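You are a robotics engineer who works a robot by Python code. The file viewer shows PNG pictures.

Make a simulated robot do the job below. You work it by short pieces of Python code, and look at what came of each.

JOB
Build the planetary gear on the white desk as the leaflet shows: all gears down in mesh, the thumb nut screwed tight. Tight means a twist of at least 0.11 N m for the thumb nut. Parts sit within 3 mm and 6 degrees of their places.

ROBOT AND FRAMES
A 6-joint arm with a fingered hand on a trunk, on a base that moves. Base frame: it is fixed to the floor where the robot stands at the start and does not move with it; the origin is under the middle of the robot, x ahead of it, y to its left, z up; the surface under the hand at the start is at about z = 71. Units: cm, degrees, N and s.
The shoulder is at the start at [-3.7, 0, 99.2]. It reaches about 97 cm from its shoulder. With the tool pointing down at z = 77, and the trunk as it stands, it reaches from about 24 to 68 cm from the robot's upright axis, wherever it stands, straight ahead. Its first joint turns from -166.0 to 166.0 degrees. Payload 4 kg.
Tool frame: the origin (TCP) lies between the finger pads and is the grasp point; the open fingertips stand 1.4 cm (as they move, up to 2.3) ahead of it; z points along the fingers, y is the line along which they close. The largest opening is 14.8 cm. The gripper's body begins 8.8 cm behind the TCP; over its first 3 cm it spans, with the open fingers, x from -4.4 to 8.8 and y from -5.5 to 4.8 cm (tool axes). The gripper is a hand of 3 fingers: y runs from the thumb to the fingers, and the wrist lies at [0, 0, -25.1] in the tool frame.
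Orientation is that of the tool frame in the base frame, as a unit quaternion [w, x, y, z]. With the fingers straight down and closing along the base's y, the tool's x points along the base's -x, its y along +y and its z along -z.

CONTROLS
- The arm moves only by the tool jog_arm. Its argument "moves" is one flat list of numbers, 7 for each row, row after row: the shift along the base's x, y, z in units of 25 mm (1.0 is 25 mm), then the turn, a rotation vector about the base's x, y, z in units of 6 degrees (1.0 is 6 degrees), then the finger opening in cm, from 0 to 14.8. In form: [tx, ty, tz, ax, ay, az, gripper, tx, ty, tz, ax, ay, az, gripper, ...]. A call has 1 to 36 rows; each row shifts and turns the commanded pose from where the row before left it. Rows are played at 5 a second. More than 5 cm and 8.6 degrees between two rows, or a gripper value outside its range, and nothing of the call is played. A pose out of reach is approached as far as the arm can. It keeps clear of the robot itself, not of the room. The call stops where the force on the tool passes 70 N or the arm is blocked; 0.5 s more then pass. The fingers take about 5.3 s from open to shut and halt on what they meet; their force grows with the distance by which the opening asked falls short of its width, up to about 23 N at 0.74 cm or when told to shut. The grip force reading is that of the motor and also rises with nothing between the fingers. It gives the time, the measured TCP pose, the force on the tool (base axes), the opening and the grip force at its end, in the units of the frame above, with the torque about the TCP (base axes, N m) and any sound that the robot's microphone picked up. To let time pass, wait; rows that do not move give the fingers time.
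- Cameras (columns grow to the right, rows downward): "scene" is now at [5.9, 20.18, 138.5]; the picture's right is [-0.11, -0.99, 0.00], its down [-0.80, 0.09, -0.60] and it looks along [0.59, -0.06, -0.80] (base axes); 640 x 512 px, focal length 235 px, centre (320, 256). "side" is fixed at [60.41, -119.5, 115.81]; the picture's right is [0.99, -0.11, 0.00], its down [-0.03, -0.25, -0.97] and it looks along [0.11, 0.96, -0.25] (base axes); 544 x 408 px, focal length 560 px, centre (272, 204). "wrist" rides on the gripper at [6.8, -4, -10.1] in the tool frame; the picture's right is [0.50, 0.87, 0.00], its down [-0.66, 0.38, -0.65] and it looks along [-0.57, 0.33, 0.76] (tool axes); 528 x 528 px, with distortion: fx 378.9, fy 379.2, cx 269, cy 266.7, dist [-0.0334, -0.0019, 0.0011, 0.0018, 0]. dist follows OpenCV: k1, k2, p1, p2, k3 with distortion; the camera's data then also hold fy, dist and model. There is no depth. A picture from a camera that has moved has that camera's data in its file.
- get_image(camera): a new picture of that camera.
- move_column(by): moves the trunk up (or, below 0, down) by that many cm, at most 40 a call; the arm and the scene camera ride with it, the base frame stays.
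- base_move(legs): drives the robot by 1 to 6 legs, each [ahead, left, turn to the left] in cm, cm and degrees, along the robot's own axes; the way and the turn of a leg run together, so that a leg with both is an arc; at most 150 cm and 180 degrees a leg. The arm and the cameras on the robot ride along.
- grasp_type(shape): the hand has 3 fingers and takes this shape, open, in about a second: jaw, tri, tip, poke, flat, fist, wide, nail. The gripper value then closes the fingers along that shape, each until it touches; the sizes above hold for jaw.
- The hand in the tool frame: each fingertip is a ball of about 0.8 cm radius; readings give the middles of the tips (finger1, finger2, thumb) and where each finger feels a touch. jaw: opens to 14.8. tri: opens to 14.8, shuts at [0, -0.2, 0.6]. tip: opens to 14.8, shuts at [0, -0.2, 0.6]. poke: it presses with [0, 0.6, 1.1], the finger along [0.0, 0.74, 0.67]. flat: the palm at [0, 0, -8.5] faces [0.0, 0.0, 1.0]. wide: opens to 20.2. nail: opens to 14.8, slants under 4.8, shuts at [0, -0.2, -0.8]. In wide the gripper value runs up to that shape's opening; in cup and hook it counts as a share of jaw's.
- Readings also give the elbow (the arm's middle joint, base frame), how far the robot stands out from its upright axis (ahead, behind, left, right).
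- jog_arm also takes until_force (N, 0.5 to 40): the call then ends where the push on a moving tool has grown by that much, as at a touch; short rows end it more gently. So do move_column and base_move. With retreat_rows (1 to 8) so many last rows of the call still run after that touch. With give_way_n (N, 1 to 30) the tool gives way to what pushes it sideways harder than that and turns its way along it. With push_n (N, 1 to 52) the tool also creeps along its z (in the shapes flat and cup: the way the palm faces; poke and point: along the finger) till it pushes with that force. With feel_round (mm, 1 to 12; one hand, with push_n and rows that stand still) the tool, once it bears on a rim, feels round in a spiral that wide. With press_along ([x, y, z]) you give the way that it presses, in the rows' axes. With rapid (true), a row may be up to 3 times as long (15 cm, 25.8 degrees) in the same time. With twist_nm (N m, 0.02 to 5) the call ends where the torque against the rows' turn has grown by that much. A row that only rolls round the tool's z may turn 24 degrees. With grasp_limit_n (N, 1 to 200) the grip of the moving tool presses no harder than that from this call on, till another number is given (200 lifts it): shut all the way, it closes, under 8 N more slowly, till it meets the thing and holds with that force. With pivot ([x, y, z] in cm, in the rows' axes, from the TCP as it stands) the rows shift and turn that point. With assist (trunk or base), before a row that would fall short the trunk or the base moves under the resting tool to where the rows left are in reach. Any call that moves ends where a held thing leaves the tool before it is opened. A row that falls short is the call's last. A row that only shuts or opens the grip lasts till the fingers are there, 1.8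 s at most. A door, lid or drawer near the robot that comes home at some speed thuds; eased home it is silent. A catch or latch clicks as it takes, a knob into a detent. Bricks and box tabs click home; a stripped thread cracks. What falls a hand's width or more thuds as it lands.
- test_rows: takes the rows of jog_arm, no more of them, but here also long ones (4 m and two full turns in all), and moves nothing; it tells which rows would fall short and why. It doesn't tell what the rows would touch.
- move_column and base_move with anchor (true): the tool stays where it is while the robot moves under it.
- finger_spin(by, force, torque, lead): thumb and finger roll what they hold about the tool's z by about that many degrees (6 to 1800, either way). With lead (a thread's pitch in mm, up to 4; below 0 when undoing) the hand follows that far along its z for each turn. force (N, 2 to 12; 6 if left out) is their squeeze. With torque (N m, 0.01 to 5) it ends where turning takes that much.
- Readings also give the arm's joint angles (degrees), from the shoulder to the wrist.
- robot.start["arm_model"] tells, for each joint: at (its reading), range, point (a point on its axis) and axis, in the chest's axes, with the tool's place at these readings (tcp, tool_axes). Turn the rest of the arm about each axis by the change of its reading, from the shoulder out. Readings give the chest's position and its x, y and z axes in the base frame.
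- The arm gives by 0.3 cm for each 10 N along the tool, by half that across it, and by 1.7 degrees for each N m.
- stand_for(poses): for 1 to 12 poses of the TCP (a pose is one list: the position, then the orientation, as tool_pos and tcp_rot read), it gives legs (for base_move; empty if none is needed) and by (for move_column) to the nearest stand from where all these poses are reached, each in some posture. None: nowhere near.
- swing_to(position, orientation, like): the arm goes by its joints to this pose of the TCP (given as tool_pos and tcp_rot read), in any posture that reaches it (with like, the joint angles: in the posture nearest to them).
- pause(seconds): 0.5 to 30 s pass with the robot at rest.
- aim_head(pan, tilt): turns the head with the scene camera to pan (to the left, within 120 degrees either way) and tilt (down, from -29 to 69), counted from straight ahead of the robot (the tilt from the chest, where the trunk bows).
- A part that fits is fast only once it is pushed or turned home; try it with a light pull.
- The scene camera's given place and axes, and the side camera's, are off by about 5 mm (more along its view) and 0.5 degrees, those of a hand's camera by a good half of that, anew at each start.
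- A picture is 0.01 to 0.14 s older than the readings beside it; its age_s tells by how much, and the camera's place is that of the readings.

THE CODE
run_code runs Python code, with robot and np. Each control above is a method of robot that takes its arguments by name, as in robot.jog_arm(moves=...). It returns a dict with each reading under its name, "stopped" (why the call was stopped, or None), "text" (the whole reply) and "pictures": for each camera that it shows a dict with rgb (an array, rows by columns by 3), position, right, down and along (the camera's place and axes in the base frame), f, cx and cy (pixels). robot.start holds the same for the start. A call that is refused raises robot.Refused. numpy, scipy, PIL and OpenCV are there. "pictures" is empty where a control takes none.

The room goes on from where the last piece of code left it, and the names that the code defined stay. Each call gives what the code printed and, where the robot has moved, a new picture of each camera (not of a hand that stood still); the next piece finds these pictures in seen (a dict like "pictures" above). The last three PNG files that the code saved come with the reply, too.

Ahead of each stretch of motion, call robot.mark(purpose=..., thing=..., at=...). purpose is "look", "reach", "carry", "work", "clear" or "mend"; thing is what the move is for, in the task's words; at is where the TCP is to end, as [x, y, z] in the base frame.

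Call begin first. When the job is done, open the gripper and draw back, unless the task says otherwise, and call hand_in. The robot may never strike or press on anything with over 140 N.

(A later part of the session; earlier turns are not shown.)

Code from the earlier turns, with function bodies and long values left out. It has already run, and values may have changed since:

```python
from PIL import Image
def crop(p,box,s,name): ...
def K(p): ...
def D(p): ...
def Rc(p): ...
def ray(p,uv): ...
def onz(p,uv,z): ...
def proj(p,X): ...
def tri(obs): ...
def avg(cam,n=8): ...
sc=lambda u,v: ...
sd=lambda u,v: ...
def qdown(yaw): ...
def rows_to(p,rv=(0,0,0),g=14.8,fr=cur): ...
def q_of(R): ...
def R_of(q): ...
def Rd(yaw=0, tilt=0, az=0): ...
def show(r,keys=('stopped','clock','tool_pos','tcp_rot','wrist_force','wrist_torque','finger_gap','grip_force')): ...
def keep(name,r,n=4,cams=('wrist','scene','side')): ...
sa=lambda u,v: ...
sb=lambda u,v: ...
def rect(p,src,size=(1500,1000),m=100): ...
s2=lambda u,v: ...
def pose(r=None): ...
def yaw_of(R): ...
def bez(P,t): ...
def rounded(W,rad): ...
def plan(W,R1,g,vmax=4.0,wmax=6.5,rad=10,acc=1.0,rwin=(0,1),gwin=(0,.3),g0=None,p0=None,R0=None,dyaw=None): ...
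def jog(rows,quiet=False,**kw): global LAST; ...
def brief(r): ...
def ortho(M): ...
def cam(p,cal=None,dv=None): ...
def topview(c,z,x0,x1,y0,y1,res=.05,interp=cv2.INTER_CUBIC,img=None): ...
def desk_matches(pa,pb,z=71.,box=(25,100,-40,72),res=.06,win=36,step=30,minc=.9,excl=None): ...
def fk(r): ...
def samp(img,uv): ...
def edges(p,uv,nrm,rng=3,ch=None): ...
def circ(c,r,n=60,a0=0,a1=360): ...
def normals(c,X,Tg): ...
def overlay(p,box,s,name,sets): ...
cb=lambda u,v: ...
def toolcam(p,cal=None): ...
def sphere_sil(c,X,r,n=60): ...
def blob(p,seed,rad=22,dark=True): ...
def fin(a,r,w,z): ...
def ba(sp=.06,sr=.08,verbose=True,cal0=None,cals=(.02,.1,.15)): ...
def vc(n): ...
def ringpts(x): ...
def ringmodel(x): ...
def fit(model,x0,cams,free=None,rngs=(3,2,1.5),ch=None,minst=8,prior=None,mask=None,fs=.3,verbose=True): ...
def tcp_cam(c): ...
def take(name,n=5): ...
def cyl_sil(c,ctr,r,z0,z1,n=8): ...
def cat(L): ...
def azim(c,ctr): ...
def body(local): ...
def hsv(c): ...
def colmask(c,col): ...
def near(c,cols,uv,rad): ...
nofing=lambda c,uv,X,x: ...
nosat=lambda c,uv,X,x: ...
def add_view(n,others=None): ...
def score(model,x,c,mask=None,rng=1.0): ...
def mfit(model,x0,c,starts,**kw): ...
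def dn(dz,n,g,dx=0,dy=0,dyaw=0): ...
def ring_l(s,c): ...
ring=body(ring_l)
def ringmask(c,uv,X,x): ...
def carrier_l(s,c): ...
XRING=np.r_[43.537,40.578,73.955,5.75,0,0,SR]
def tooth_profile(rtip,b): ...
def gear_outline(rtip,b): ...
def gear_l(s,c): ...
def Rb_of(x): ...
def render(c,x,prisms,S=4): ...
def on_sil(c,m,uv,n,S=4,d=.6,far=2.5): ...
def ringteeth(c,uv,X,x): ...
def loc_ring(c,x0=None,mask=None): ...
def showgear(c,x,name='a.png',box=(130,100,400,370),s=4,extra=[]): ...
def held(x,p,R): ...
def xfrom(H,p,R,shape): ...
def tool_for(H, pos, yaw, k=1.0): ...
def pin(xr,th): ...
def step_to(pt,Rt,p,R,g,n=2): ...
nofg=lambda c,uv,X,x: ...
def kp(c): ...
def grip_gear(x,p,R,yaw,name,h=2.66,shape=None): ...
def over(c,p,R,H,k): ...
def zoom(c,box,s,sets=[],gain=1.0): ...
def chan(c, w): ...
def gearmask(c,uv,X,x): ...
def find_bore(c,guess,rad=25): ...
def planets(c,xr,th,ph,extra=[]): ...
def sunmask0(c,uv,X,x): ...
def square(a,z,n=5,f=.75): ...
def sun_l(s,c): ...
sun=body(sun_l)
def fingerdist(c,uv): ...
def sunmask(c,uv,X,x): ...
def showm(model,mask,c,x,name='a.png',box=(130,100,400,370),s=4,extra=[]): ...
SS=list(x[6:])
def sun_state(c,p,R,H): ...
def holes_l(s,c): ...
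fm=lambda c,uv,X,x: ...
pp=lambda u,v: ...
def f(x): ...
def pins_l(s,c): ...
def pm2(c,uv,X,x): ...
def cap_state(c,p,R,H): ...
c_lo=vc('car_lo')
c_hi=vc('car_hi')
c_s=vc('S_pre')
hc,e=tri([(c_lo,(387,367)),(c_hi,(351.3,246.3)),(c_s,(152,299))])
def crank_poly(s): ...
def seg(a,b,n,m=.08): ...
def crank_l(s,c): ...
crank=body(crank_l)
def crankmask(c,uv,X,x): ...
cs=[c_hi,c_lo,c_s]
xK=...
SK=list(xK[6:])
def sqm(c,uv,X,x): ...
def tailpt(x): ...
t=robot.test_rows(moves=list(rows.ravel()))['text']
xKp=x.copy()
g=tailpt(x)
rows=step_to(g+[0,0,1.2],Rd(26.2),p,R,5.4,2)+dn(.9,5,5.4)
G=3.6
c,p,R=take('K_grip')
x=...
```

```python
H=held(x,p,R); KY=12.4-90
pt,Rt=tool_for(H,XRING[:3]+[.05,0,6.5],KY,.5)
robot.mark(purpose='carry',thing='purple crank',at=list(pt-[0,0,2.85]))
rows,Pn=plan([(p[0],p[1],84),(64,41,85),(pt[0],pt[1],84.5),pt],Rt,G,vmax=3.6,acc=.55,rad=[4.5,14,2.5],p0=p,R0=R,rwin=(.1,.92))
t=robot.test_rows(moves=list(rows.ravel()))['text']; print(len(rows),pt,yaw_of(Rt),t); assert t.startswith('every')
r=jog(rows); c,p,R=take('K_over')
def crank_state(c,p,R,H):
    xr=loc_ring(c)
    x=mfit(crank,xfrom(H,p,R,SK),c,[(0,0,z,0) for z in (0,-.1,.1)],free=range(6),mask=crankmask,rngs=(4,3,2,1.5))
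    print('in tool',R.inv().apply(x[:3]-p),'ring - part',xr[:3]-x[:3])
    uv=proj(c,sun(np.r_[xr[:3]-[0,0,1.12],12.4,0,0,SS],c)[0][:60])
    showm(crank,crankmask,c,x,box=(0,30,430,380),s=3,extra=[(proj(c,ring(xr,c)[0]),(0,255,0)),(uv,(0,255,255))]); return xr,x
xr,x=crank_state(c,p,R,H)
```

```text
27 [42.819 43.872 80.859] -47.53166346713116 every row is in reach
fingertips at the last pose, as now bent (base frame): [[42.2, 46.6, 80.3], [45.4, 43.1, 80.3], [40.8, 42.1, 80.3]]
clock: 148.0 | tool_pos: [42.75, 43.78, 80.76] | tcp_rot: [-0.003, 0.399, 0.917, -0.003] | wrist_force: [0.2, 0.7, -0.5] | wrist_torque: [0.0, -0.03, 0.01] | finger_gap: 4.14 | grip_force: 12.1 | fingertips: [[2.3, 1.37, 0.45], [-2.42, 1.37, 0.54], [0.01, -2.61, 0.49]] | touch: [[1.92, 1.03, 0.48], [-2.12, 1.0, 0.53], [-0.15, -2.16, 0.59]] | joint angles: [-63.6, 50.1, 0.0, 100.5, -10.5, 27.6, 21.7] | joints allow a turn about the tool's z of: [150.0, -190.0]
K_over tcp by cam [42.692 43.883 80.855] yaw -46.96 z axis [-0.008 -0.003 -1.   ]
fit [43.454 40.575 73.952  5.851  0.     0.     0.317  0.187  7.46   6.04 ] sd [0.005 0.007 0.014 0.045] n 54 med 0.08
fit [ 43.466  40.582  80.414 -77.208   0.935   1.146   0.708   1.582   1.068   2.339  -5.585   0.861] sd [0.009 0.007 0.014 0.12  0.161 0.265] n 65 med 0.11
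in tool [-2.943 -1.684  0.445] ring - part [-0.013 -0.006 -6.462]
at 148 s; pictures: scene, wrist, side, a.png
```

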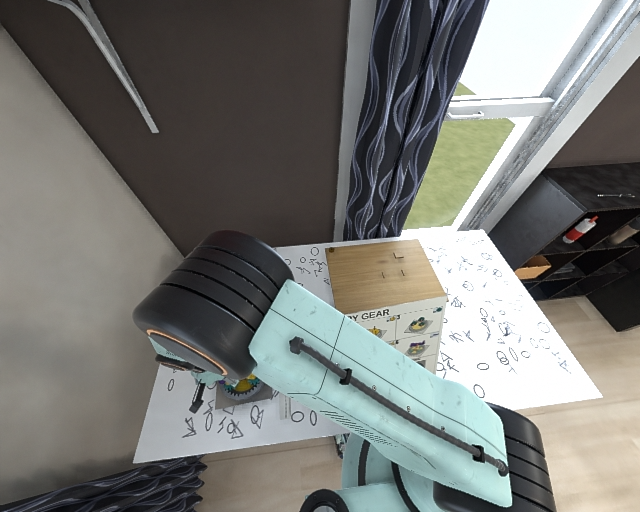

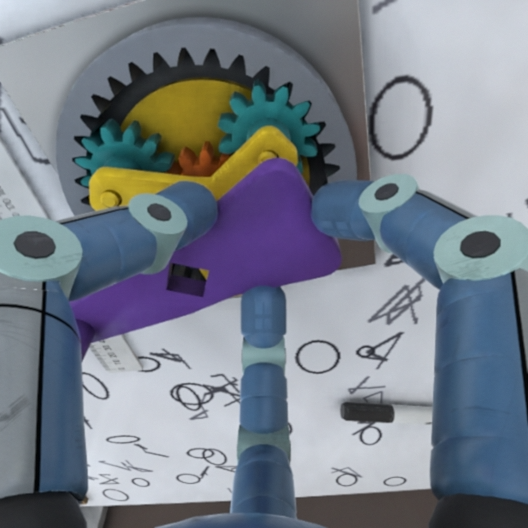

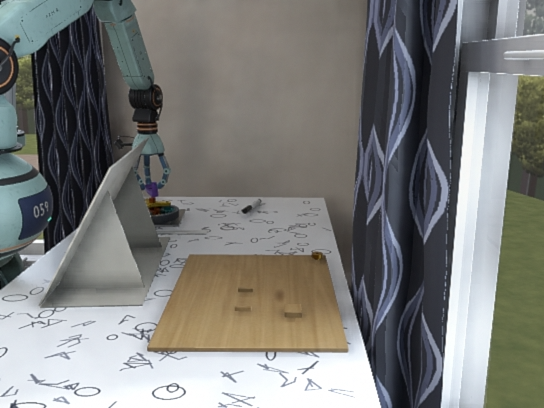

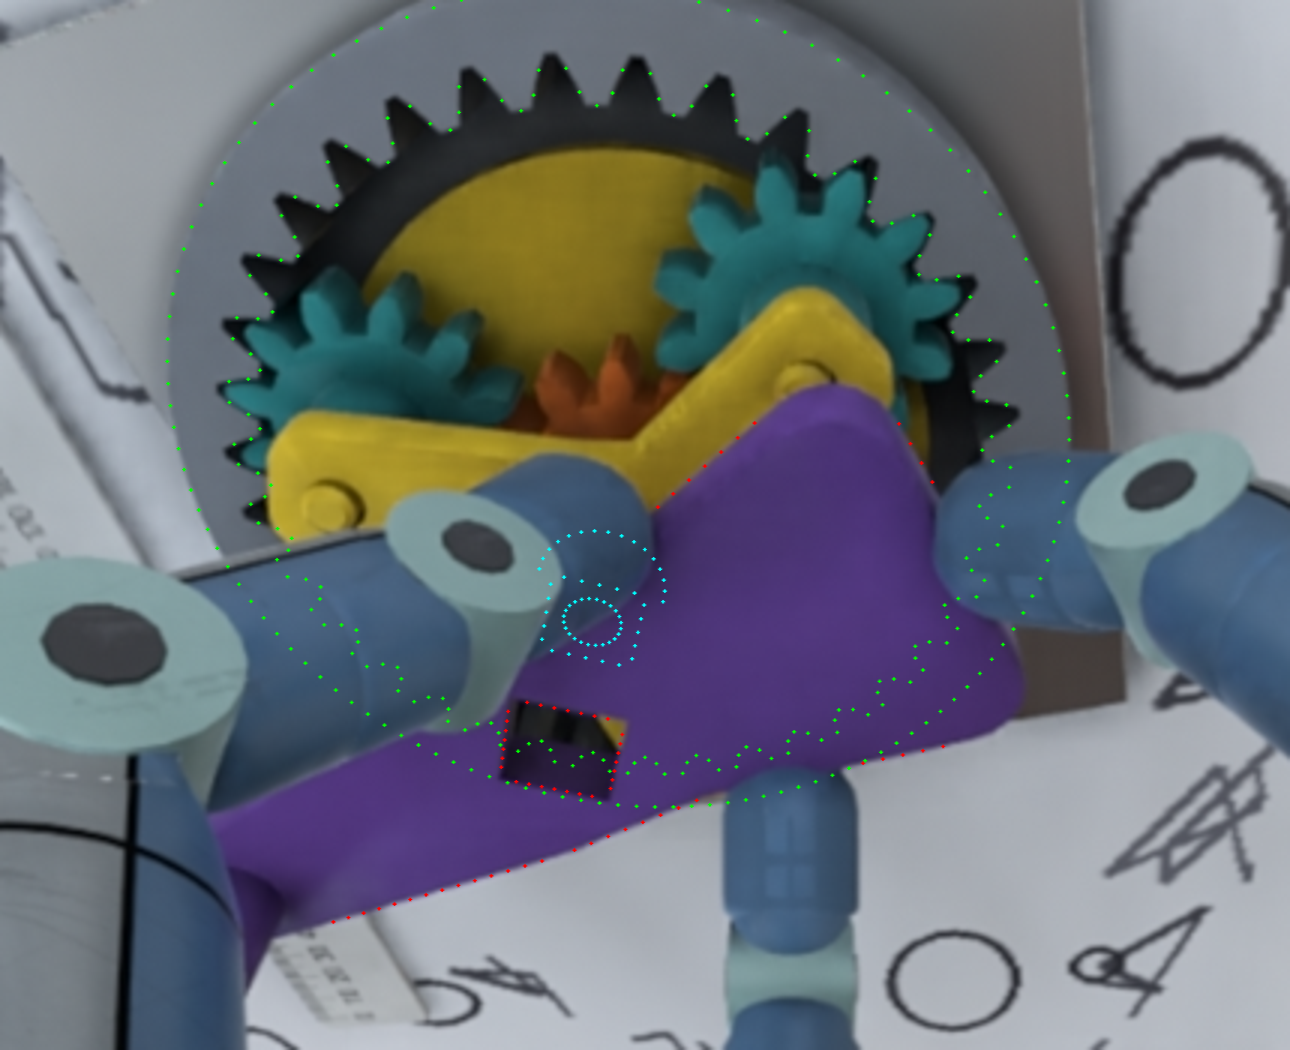

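```python
x1=xfrom(H,p,R,SK); xm=.7*x+.3*x1; H=held(xm,p,R)
pt,Rt=tool_for(H,xr[:3]+[0,0,4.85],KY+.1,1.); print(pt-p,(Rt*R.inv()).as_rotvec(degrees=True))
r=jog(step_to(pt,Rt,p,R,G,4)); c,p,R=take('K_over2'); xr,x=crank_state(c,p,R,H)
# the post's flat tip, from close views taken earlier
def tipm(x): return circ(x[:3],x[3],20)
ob=[]
for n,uv in (('B_in',(60+497/3-.5,533/3-.5)),('car_in',(60+586/3-.5,945/3-.5)),('B_over',(60+557/3-.5,320/3-.5)),('P_in',(100+549/3.3-.5,1012/3.3-.5)),('P_over2',(100+556/3.3-.5,823/3.3-.5)),('P_rel',(110+543/3.5-.5,643/3.5-.5))):
    k=vc(n); xq=loc_ring(k); k['position']=k['position']-xq[:3]; ob.append((k,uv))
TIP,e=tri(ob); print('tip rel ring',TIP,e)
overlay(c,(150,245,230,315),13,'b.png',[(proj(c,circ(xr[:3]+TIP,.18,20)[0]),(0,255,0)),(proj(c,crank(x,c)[0][:28]),(255,0,0)),(proj(c,np.r_[x[:2],xr[2]+TIP[2]]),(255,0,0))])
```

```text
[-0.007 -0.001 -1.674] [-0.664 -0.951 -0.344]
clock: 149.3 | tool_pos: [42.7, 43.85, 79.06] | tcp_rot: [0.008, 0.403, 0.915, -0.004] | wrist_force: [0.0, 0.4, -0.5] | wrist_torque: [0.06, -0.03, -0.01] | finger_gap: 4.14 | grip_force: 11.6 | fingertips: [[2.3, 1.37, 0.45], [-2.42, 1.37, 0.54], [0.01, -2.61, 0.49]] | touch: [[1.93, 1.03, 0.47], [-2.14, 1.0, 0.55], [-0.19, -2.1, 0.53]] | joint angles: [-64.2, 52.3, 0.0, 99.7, -14.1, 26.5, 26.1] | joints allow a turn about the tool's z of: [140.0, -200.0]
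K_over2 tcp by cam [42.733 43.946 79.142] yaw -47.60 z axis [ 0.013 -0.017 -1.   ]
fit [43.549 40.592 73.947  5.736  0.     0.     0.317  0.187  7.46   6.04 ] sd [0.004 0.006 0.012 0.045] n 51 med 0.06
fit [ 43.441  40.664  78.865 -77.178   0.719   2.006   0.708   1.582   1.068   2.339  -5.585   0.861] sd [0.01  0.008 0.018 0.122 0.152 0.352] n 61 med 0.08
in tool [-2.894 -1.69   0.34 ] ring - part [ 0.108 -0.072 -4.919]
fit [43.636 40.525 73.913  5.796  0.     0.     0.317  0.187  7.46   6.04 ] sd [0.002 0.002 0.004 0.014] n 67 med 0.06
fit [43.539 40.577 73.957  5.75   0.     0.     0.317  0.187  7.46   6.04 ] sd [0.002 0.002 0.004 0.012] n 138 med 0.07
fit [43.502 40.612 74.041  5.734  0.     0.     0.317  0.187  7.46   6.04 ] sd [0.002 0.003 0.007 0.018] n 81 med 0.09
fit [43.452 40.636 73.871  5.763  0.     0.     0.317  0.187  7.46   6.04 ] sd [0.002 0.002 0.005 0.016] n 91 med 0.07
fit [43.597 40.512 73.896  5.654  0.     0.     0.317  0.187  7.46   6.04 ] sd [0.003 0.003 0.007 0.02 ] n 82 med 0.07
fit [43.619 40.546 73.948  5.728  0.     0.     0.317  0.187  7.46   6.04 ] sd [0.003 0.003 0.009 0.019] n 112 med 0.10
tip rel ring [-0.008 -0.003  4.904] [array([-0.6,  0. ]), array([-0.3, -0.2]), array([ 0.4, -0.1]), array([ 0.5, -0.1]), array([-0.3, -0.1]), array([-0.1,  0.5])]
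at 149 s; pictures: scene, wrist, side, a.png, b.png
```

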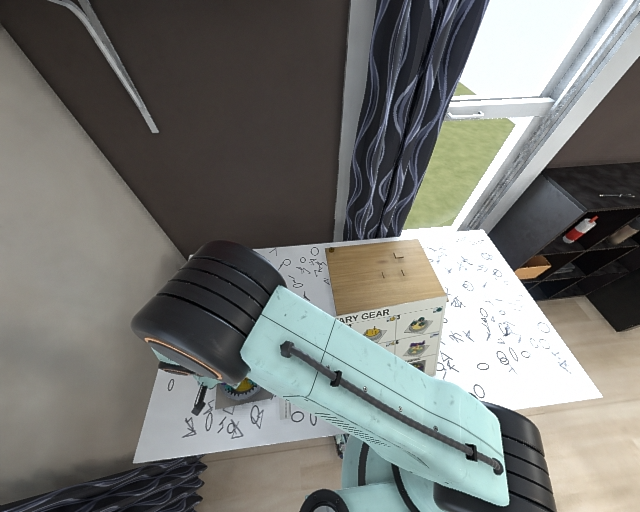

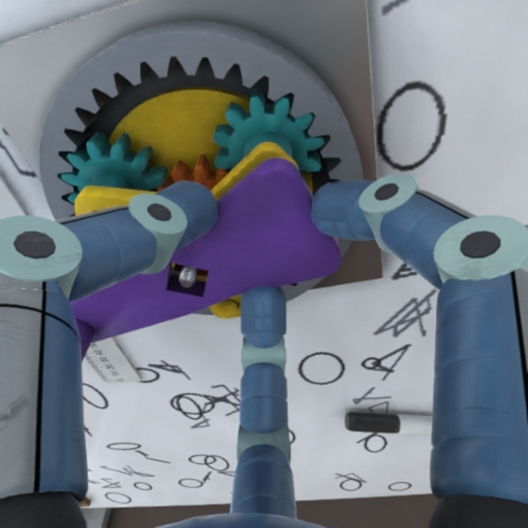

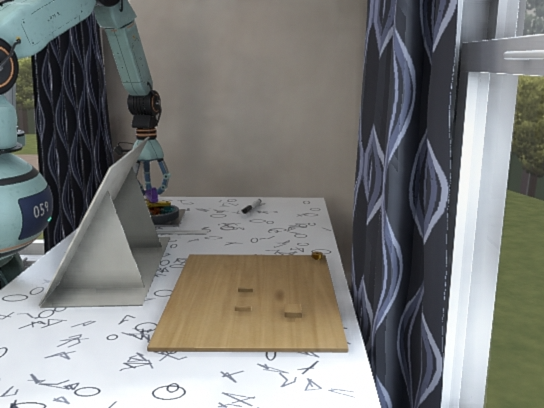

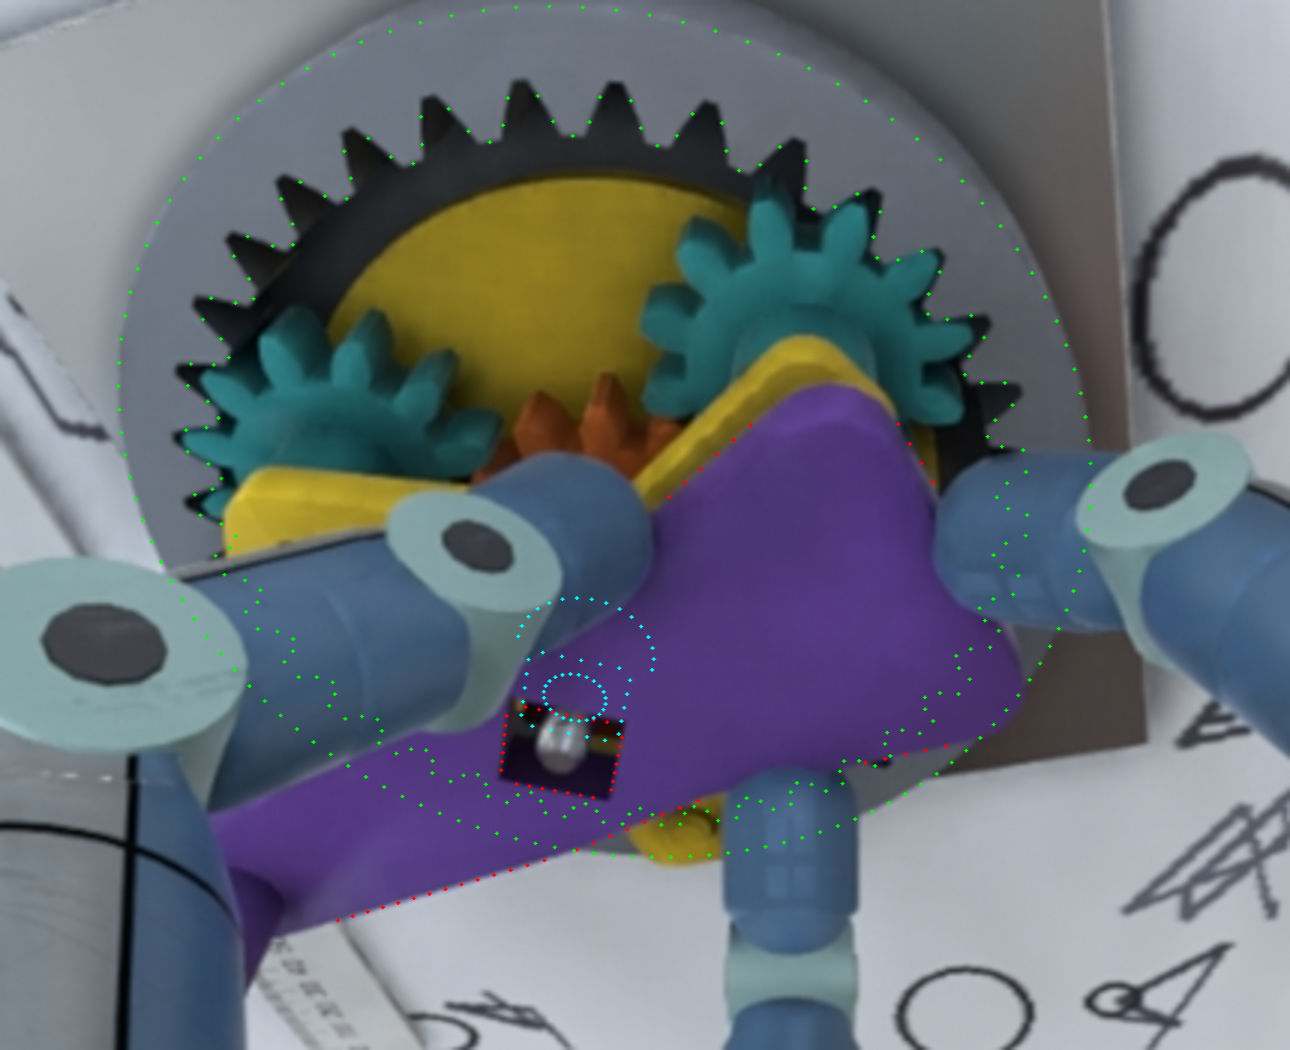

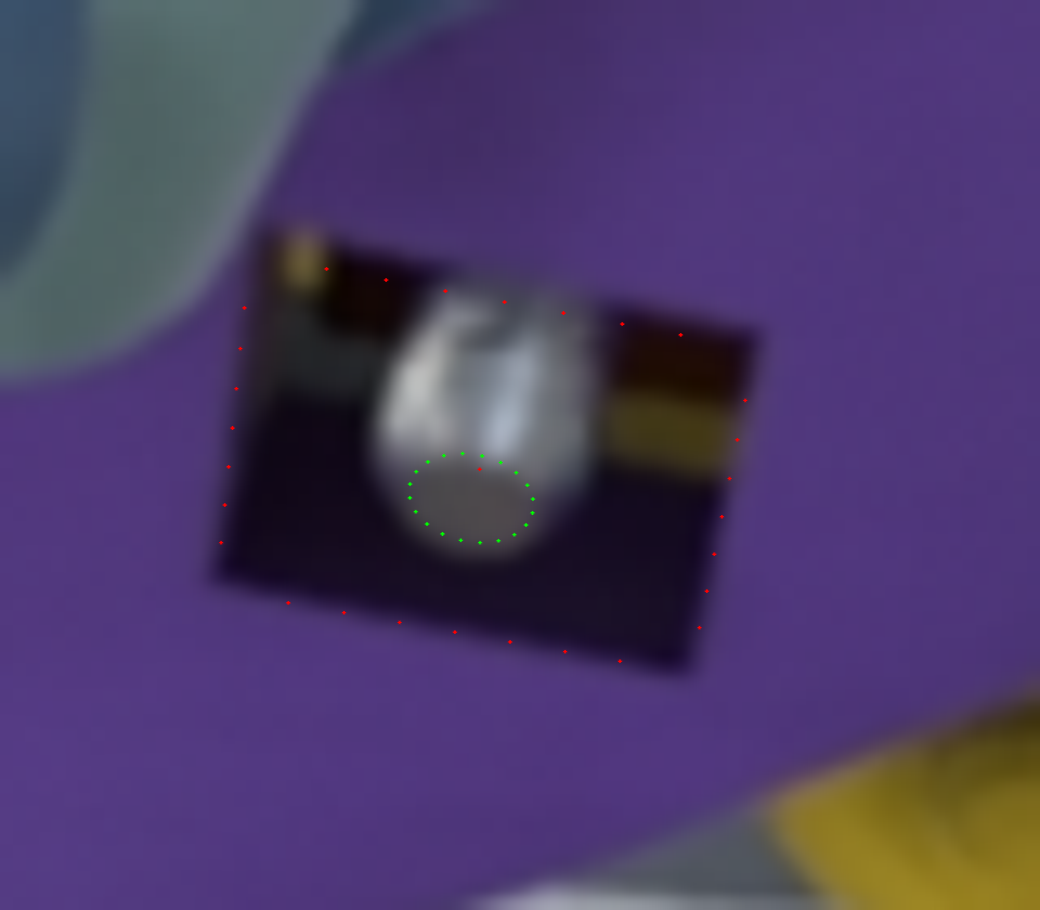

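```python
r=jog(dn(.1,1,G,dx=.07,dy=-.045)+dn(1.35,8,G),until_force=3)
c,p,R=take('K_in'); xr,x=crank_state(c,p,R,H); print(xr[:3]-xfrom(H,p,R,SK)[:3])
overlay(c,(140,235,240,325),11,'b.png',[(proj(c,sun(np.r_[xr[:3]-[0,0,1.12],12.4,0,0,SS],c)[0][40:60]),(0,255,255))])
```

```text
clock: 150.8 | tool_pos: [42.83, 43.75, 78.65] | tcp_rot: [0.009, 0.404, 0.915, -0.004] | wrist_force: [-0.1, -0.1, -0.2] | wrist_torque: [-0.01, 0.0, 0.03] | finger_gap: 4.07 | grip_force: 11.8 | fingertips: [[2.3, 1.37, 0.45], [-2.53, 1.34, 0.49], [0.01, -2.61, 0.49]] | touch: [[1.96, 1.12, 0.53], [-2.22, 0.86, 0.5], [-0.2, -2.23, 0.61]] | joint angles: [-64.0, 52.9, 0.0, 99.4, -14.3, 26.1, 26.1] | joints allow a turn about the tool's z of: [140.0, -200.0] | stopped in row 5: the force on the tool changed by as much as was asked; the commanded pose now lies on the row's line, as far along as the tool got
K_in tcp by cam [42.841 43.807 78.614] yaw -47.49 z axis [ 0.013 -0.016 -1.   ]
fit [43.567 40.459 73.927  5.83   0.     0.     0.317  0.187  7.46   6.04 ] sd [0.004 0.006 0.011 0.044] n 52 med 0.09
fit [ 43.558  40.468  78.231 -77.867   0.157  -0.265   0.708   1.582   1.068   2.339  -5.585   0.861] sd [0.009 0.007 0.014 0.118 0.171 0.269] n 57 med 0.09
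in tool [-2.937 -1.726  0.445] ring - part [ 0.009 -0.01  -4.304]
[-0.033 -0.039 -4.315]
at 151 s; pictures: scene, wrist, side, a.png, b.png
```

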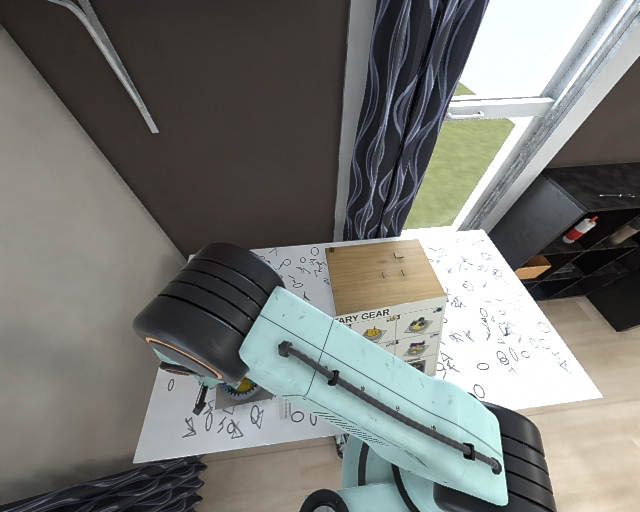

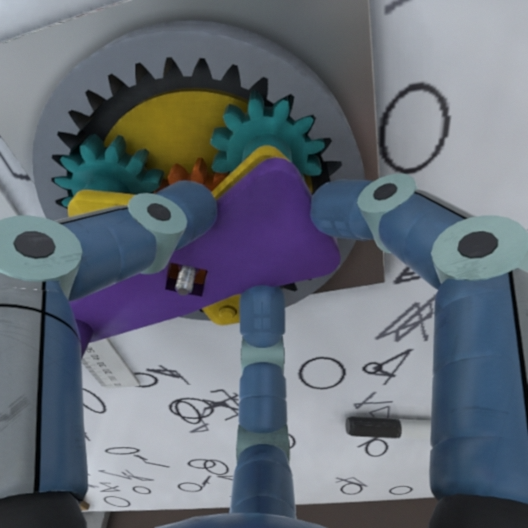

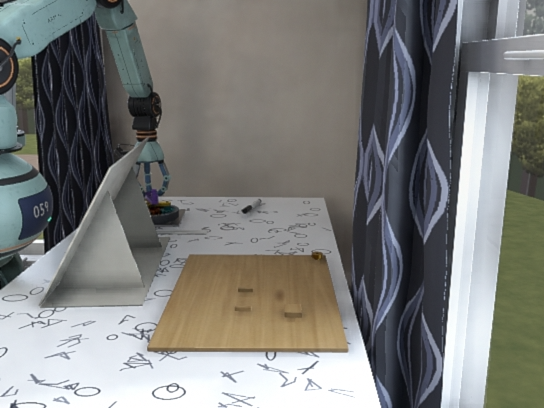

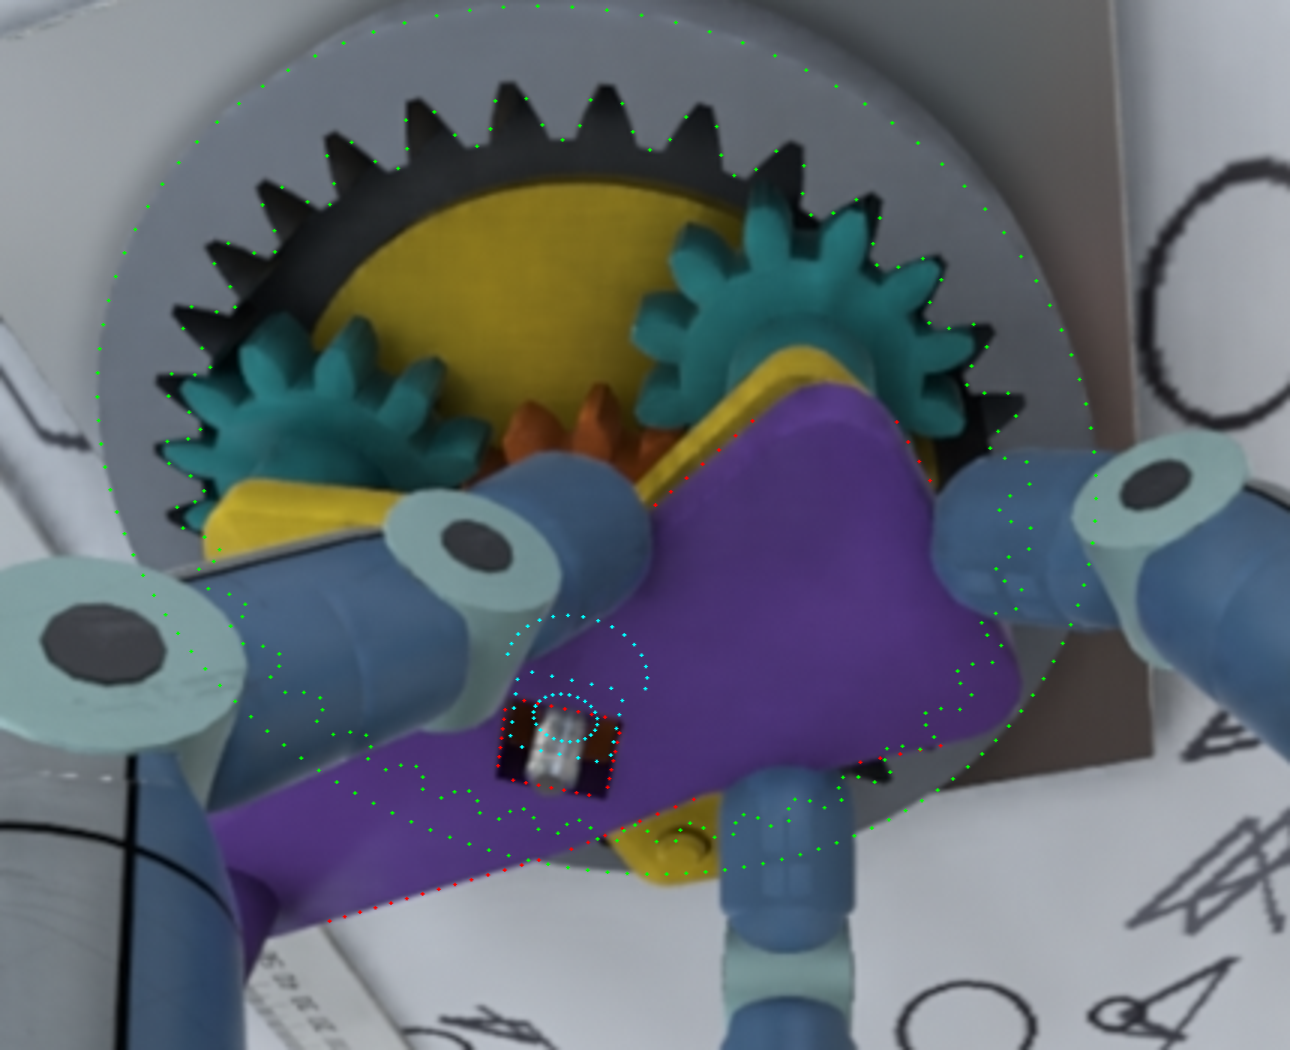

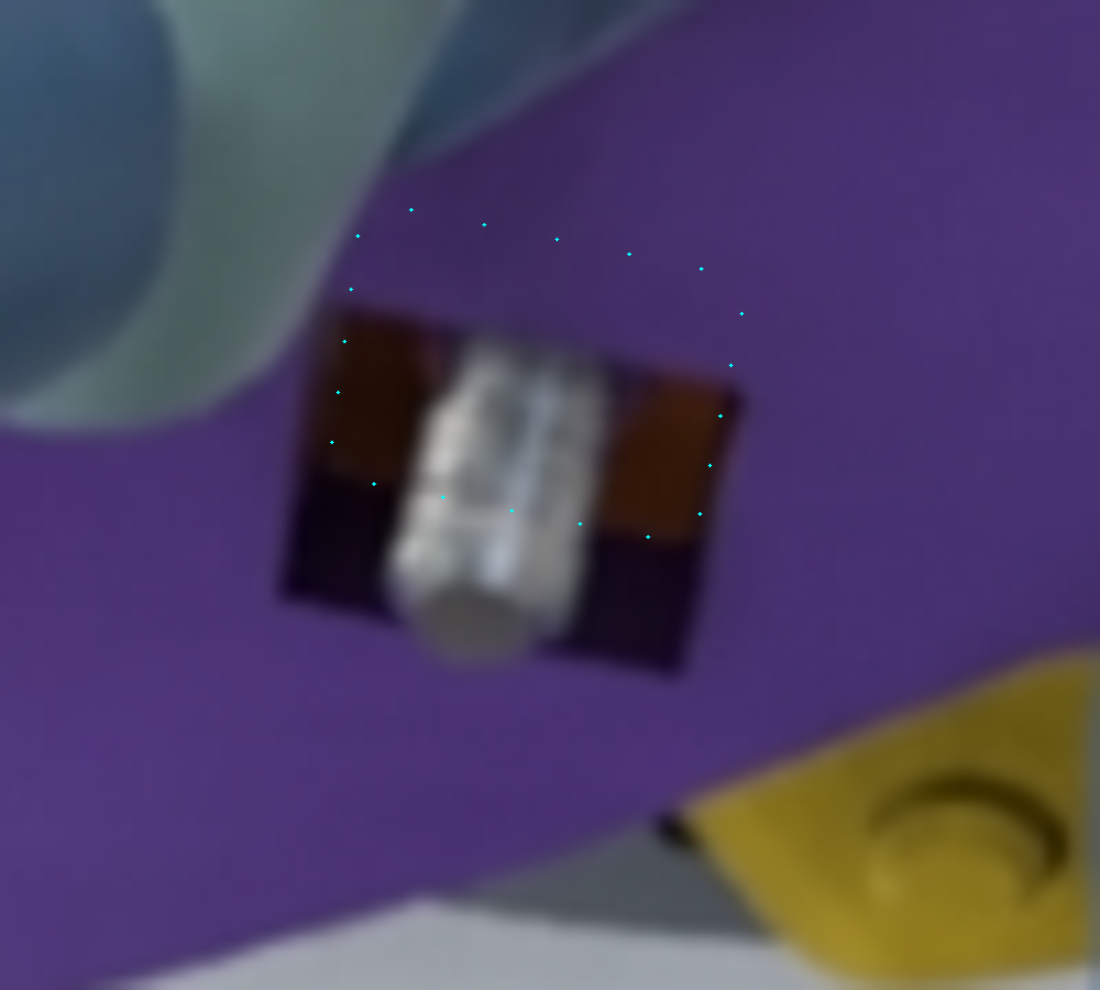

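```python
H=held(x,p,R)
r=jog(dn(.95,6,G),until_force=4)
c,p,R=take('K_in2'); xr,x=crank_state(c,p,R,H); print(xr[:3]-xfrom(H,p,R,SK)[:3])
overlay(c,(140,235,240,325),11,'b.png',[(proj(c,sun(np.r_[xr[:3]-[0,0,1.12],12.4,0,0,SS],c)[0][40:60]),(0,255,255))])
```

```text
clock: 152.2 | tool_pos: [42.79, 43.9, 77.8] | tcp_rot: [0.009, 0.403, 0.915, -0.004] | wrist_force: [0.4, 0.5, 4.2] | wrist_torque: [-0.04, -0.02, -0.01] | finger_gap: 4.06 | grip_force: 12.2 | fingertips: [[2.3, 1.37, 0.45], [-2.53, 1.34, 0.49], [0.01, -2.61, 0.49]] | touch: [[1.96, 1.1, 0.62], [-2.11, 0.98, 0.47], [-0.19, -2.09, 0.52]] | joint angles: [-64.0, 54.0, 0.0, 98.9, -14.6, 25.6, 26.5] | joints allow a turn about the tool's z of: [140.0, -200.0]
K_in2 tcp by cam [42.893 43.844 77.776] yaw -47.54 z axis [ 0.013 -0.016 -1.   ]
fit [43.616 40.448 73.836  5.754  0.     0.     0.317  0.187  7.46   6.04 ] sd [0.004 0.006 0.01  0.034] n 55 med 0.08
fit [ 43.797  40.333  77.265 -77.984  -1.397  -2.439   0.708   1.582   1.068   2.339  -5.585   0.861] sd [0.013 0.01  0.017 0.125 0.189 0.249] n 60 med 0.10
in tool [-3.19  -1.703  0.577] ring - part [-0.182  0.115 -3.43 ]
[ 0.008 -0.057 -3.557]
at 152 s; pictures: scene, wrist, side, a.png, b.png
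```

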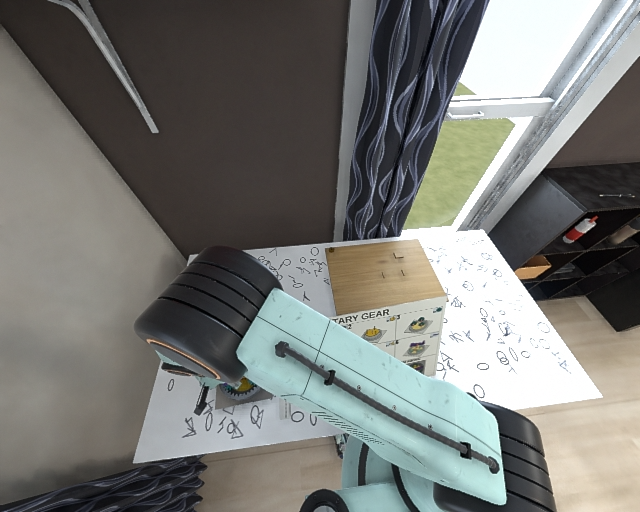

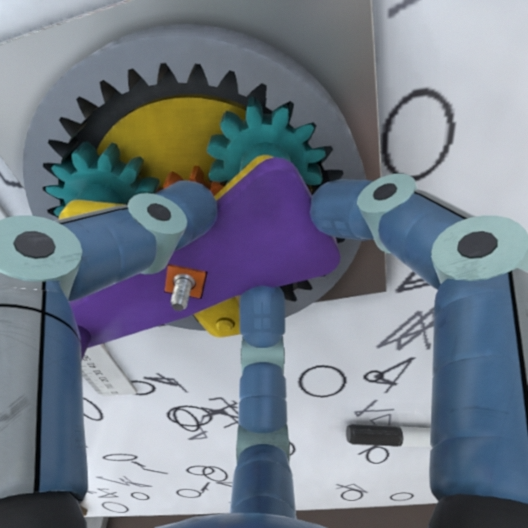

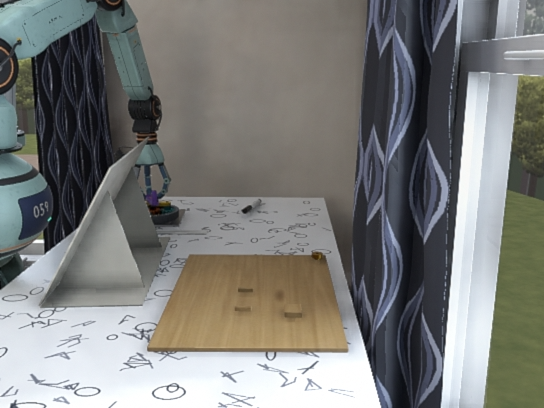

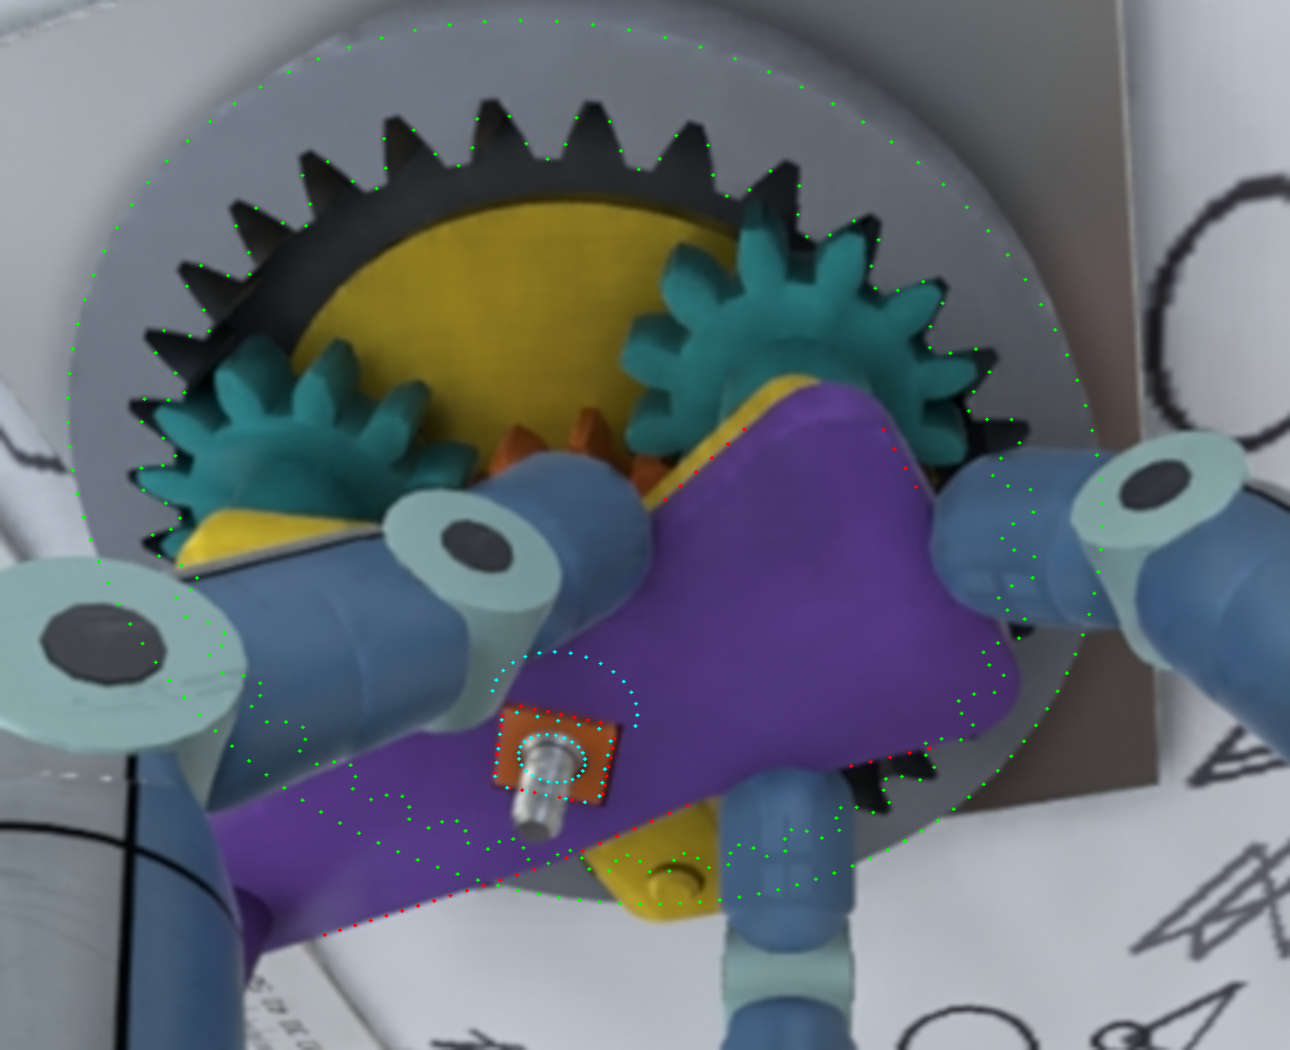

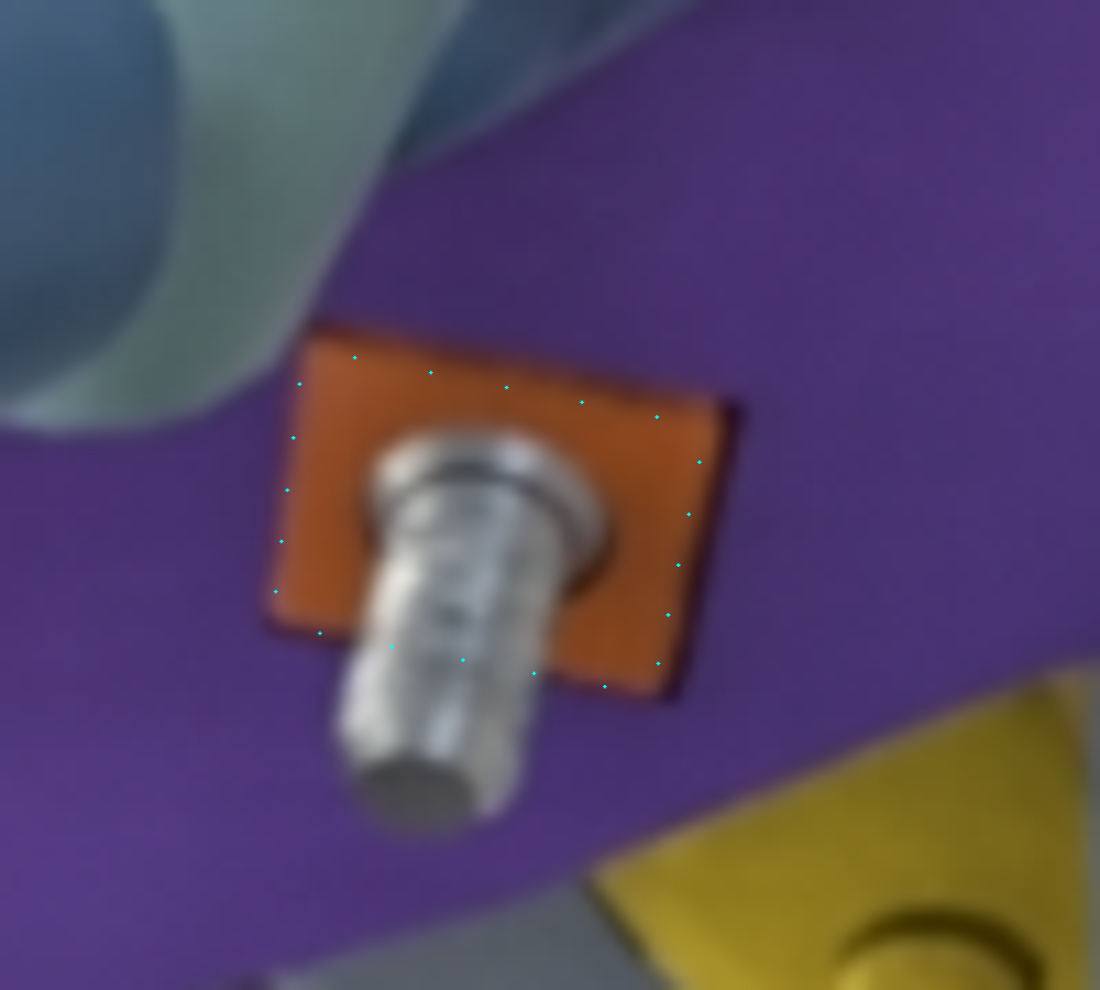

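```python
robot.mark(purpose='clear',thing='purple crank',at=[42.85,43.85,85])
rows,Pn=plan([p+[0,0,7.1]],Rd(yaw_of(R)),5.4,vmax=3,acc=.7,p0=p,R0=R)
r=jog(np.vstack([[0,0,.12/2.5,0,0,0,5.4],[0,0,0,0,0,0,5.4],rows]))
c,p,R=take('K_rel'); crop(c,(30,0,400,270),3.2,'b.png')
ob=[(vc('car_hi'),(289.5,349)),(vc('car_lo'),(300,467)),(vc('A_pre'),(130+1005/4-.5,60+805/4-.5)),(vc('S_pre'),(107,407)),(vc('P_pre'),(367,467))]
N0,e=tri(ob); print(N0,e)
ims=[]
for k,uv in ob[1:]:
    u,v=[int(t) for t in proj(k,N0-[0,0,.5])]; ims.append(zoom(k,(u-32,v-28,u+32,v+28),10,[(proj(k,circ(N0,1.15,24)[0]),(255,0,0)),(proj(k,circ(np.r_[N0[:2],71.97],1.15,24)[0]),(0,255,0))],1.6))
Image.fromarray(np.vstack([np.hstack(ims[:2]),np.hstack(ims[2:])])).save('a.png')
```

```text
clock: 154.3 | tool_pos: [42.6, 43.74, 84.98] | tcp_rot: [-0.001, 0.405, 0.914, 0.001] | wrist_force: [-0.6, -0.9, 0.9] | wrist_torque: [-0.01, -0.04, 0.04] | finger_gap: 5.51 | grip_force: 0.0 | fingertips: [[2.99, 1.7, 0.59], [-2.99, 1.69, 0.67], [-0.09, -3.47, 0.62]] | joint angles: [-64.2, 44.7, 0.0, 102.4, -10.1, 30.7, 22.2] | joints allow a turn about the tool's z of: [150.0, -190.0]
K_rel tcp by cam [42.594 43.801 84.895] yaw -47.71 z axis [ 0.001  0.    -1.   ]
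[84.022 -0.325 73.283] [array([-0.3, -0.5]), array([0.5, 0. ]), array([-1. , -0.8]), array([0.1, 1.5]), array([-0.1, -0.3])]
at 154 s; pictures: scene, wrist, side, b.png, a.png
```

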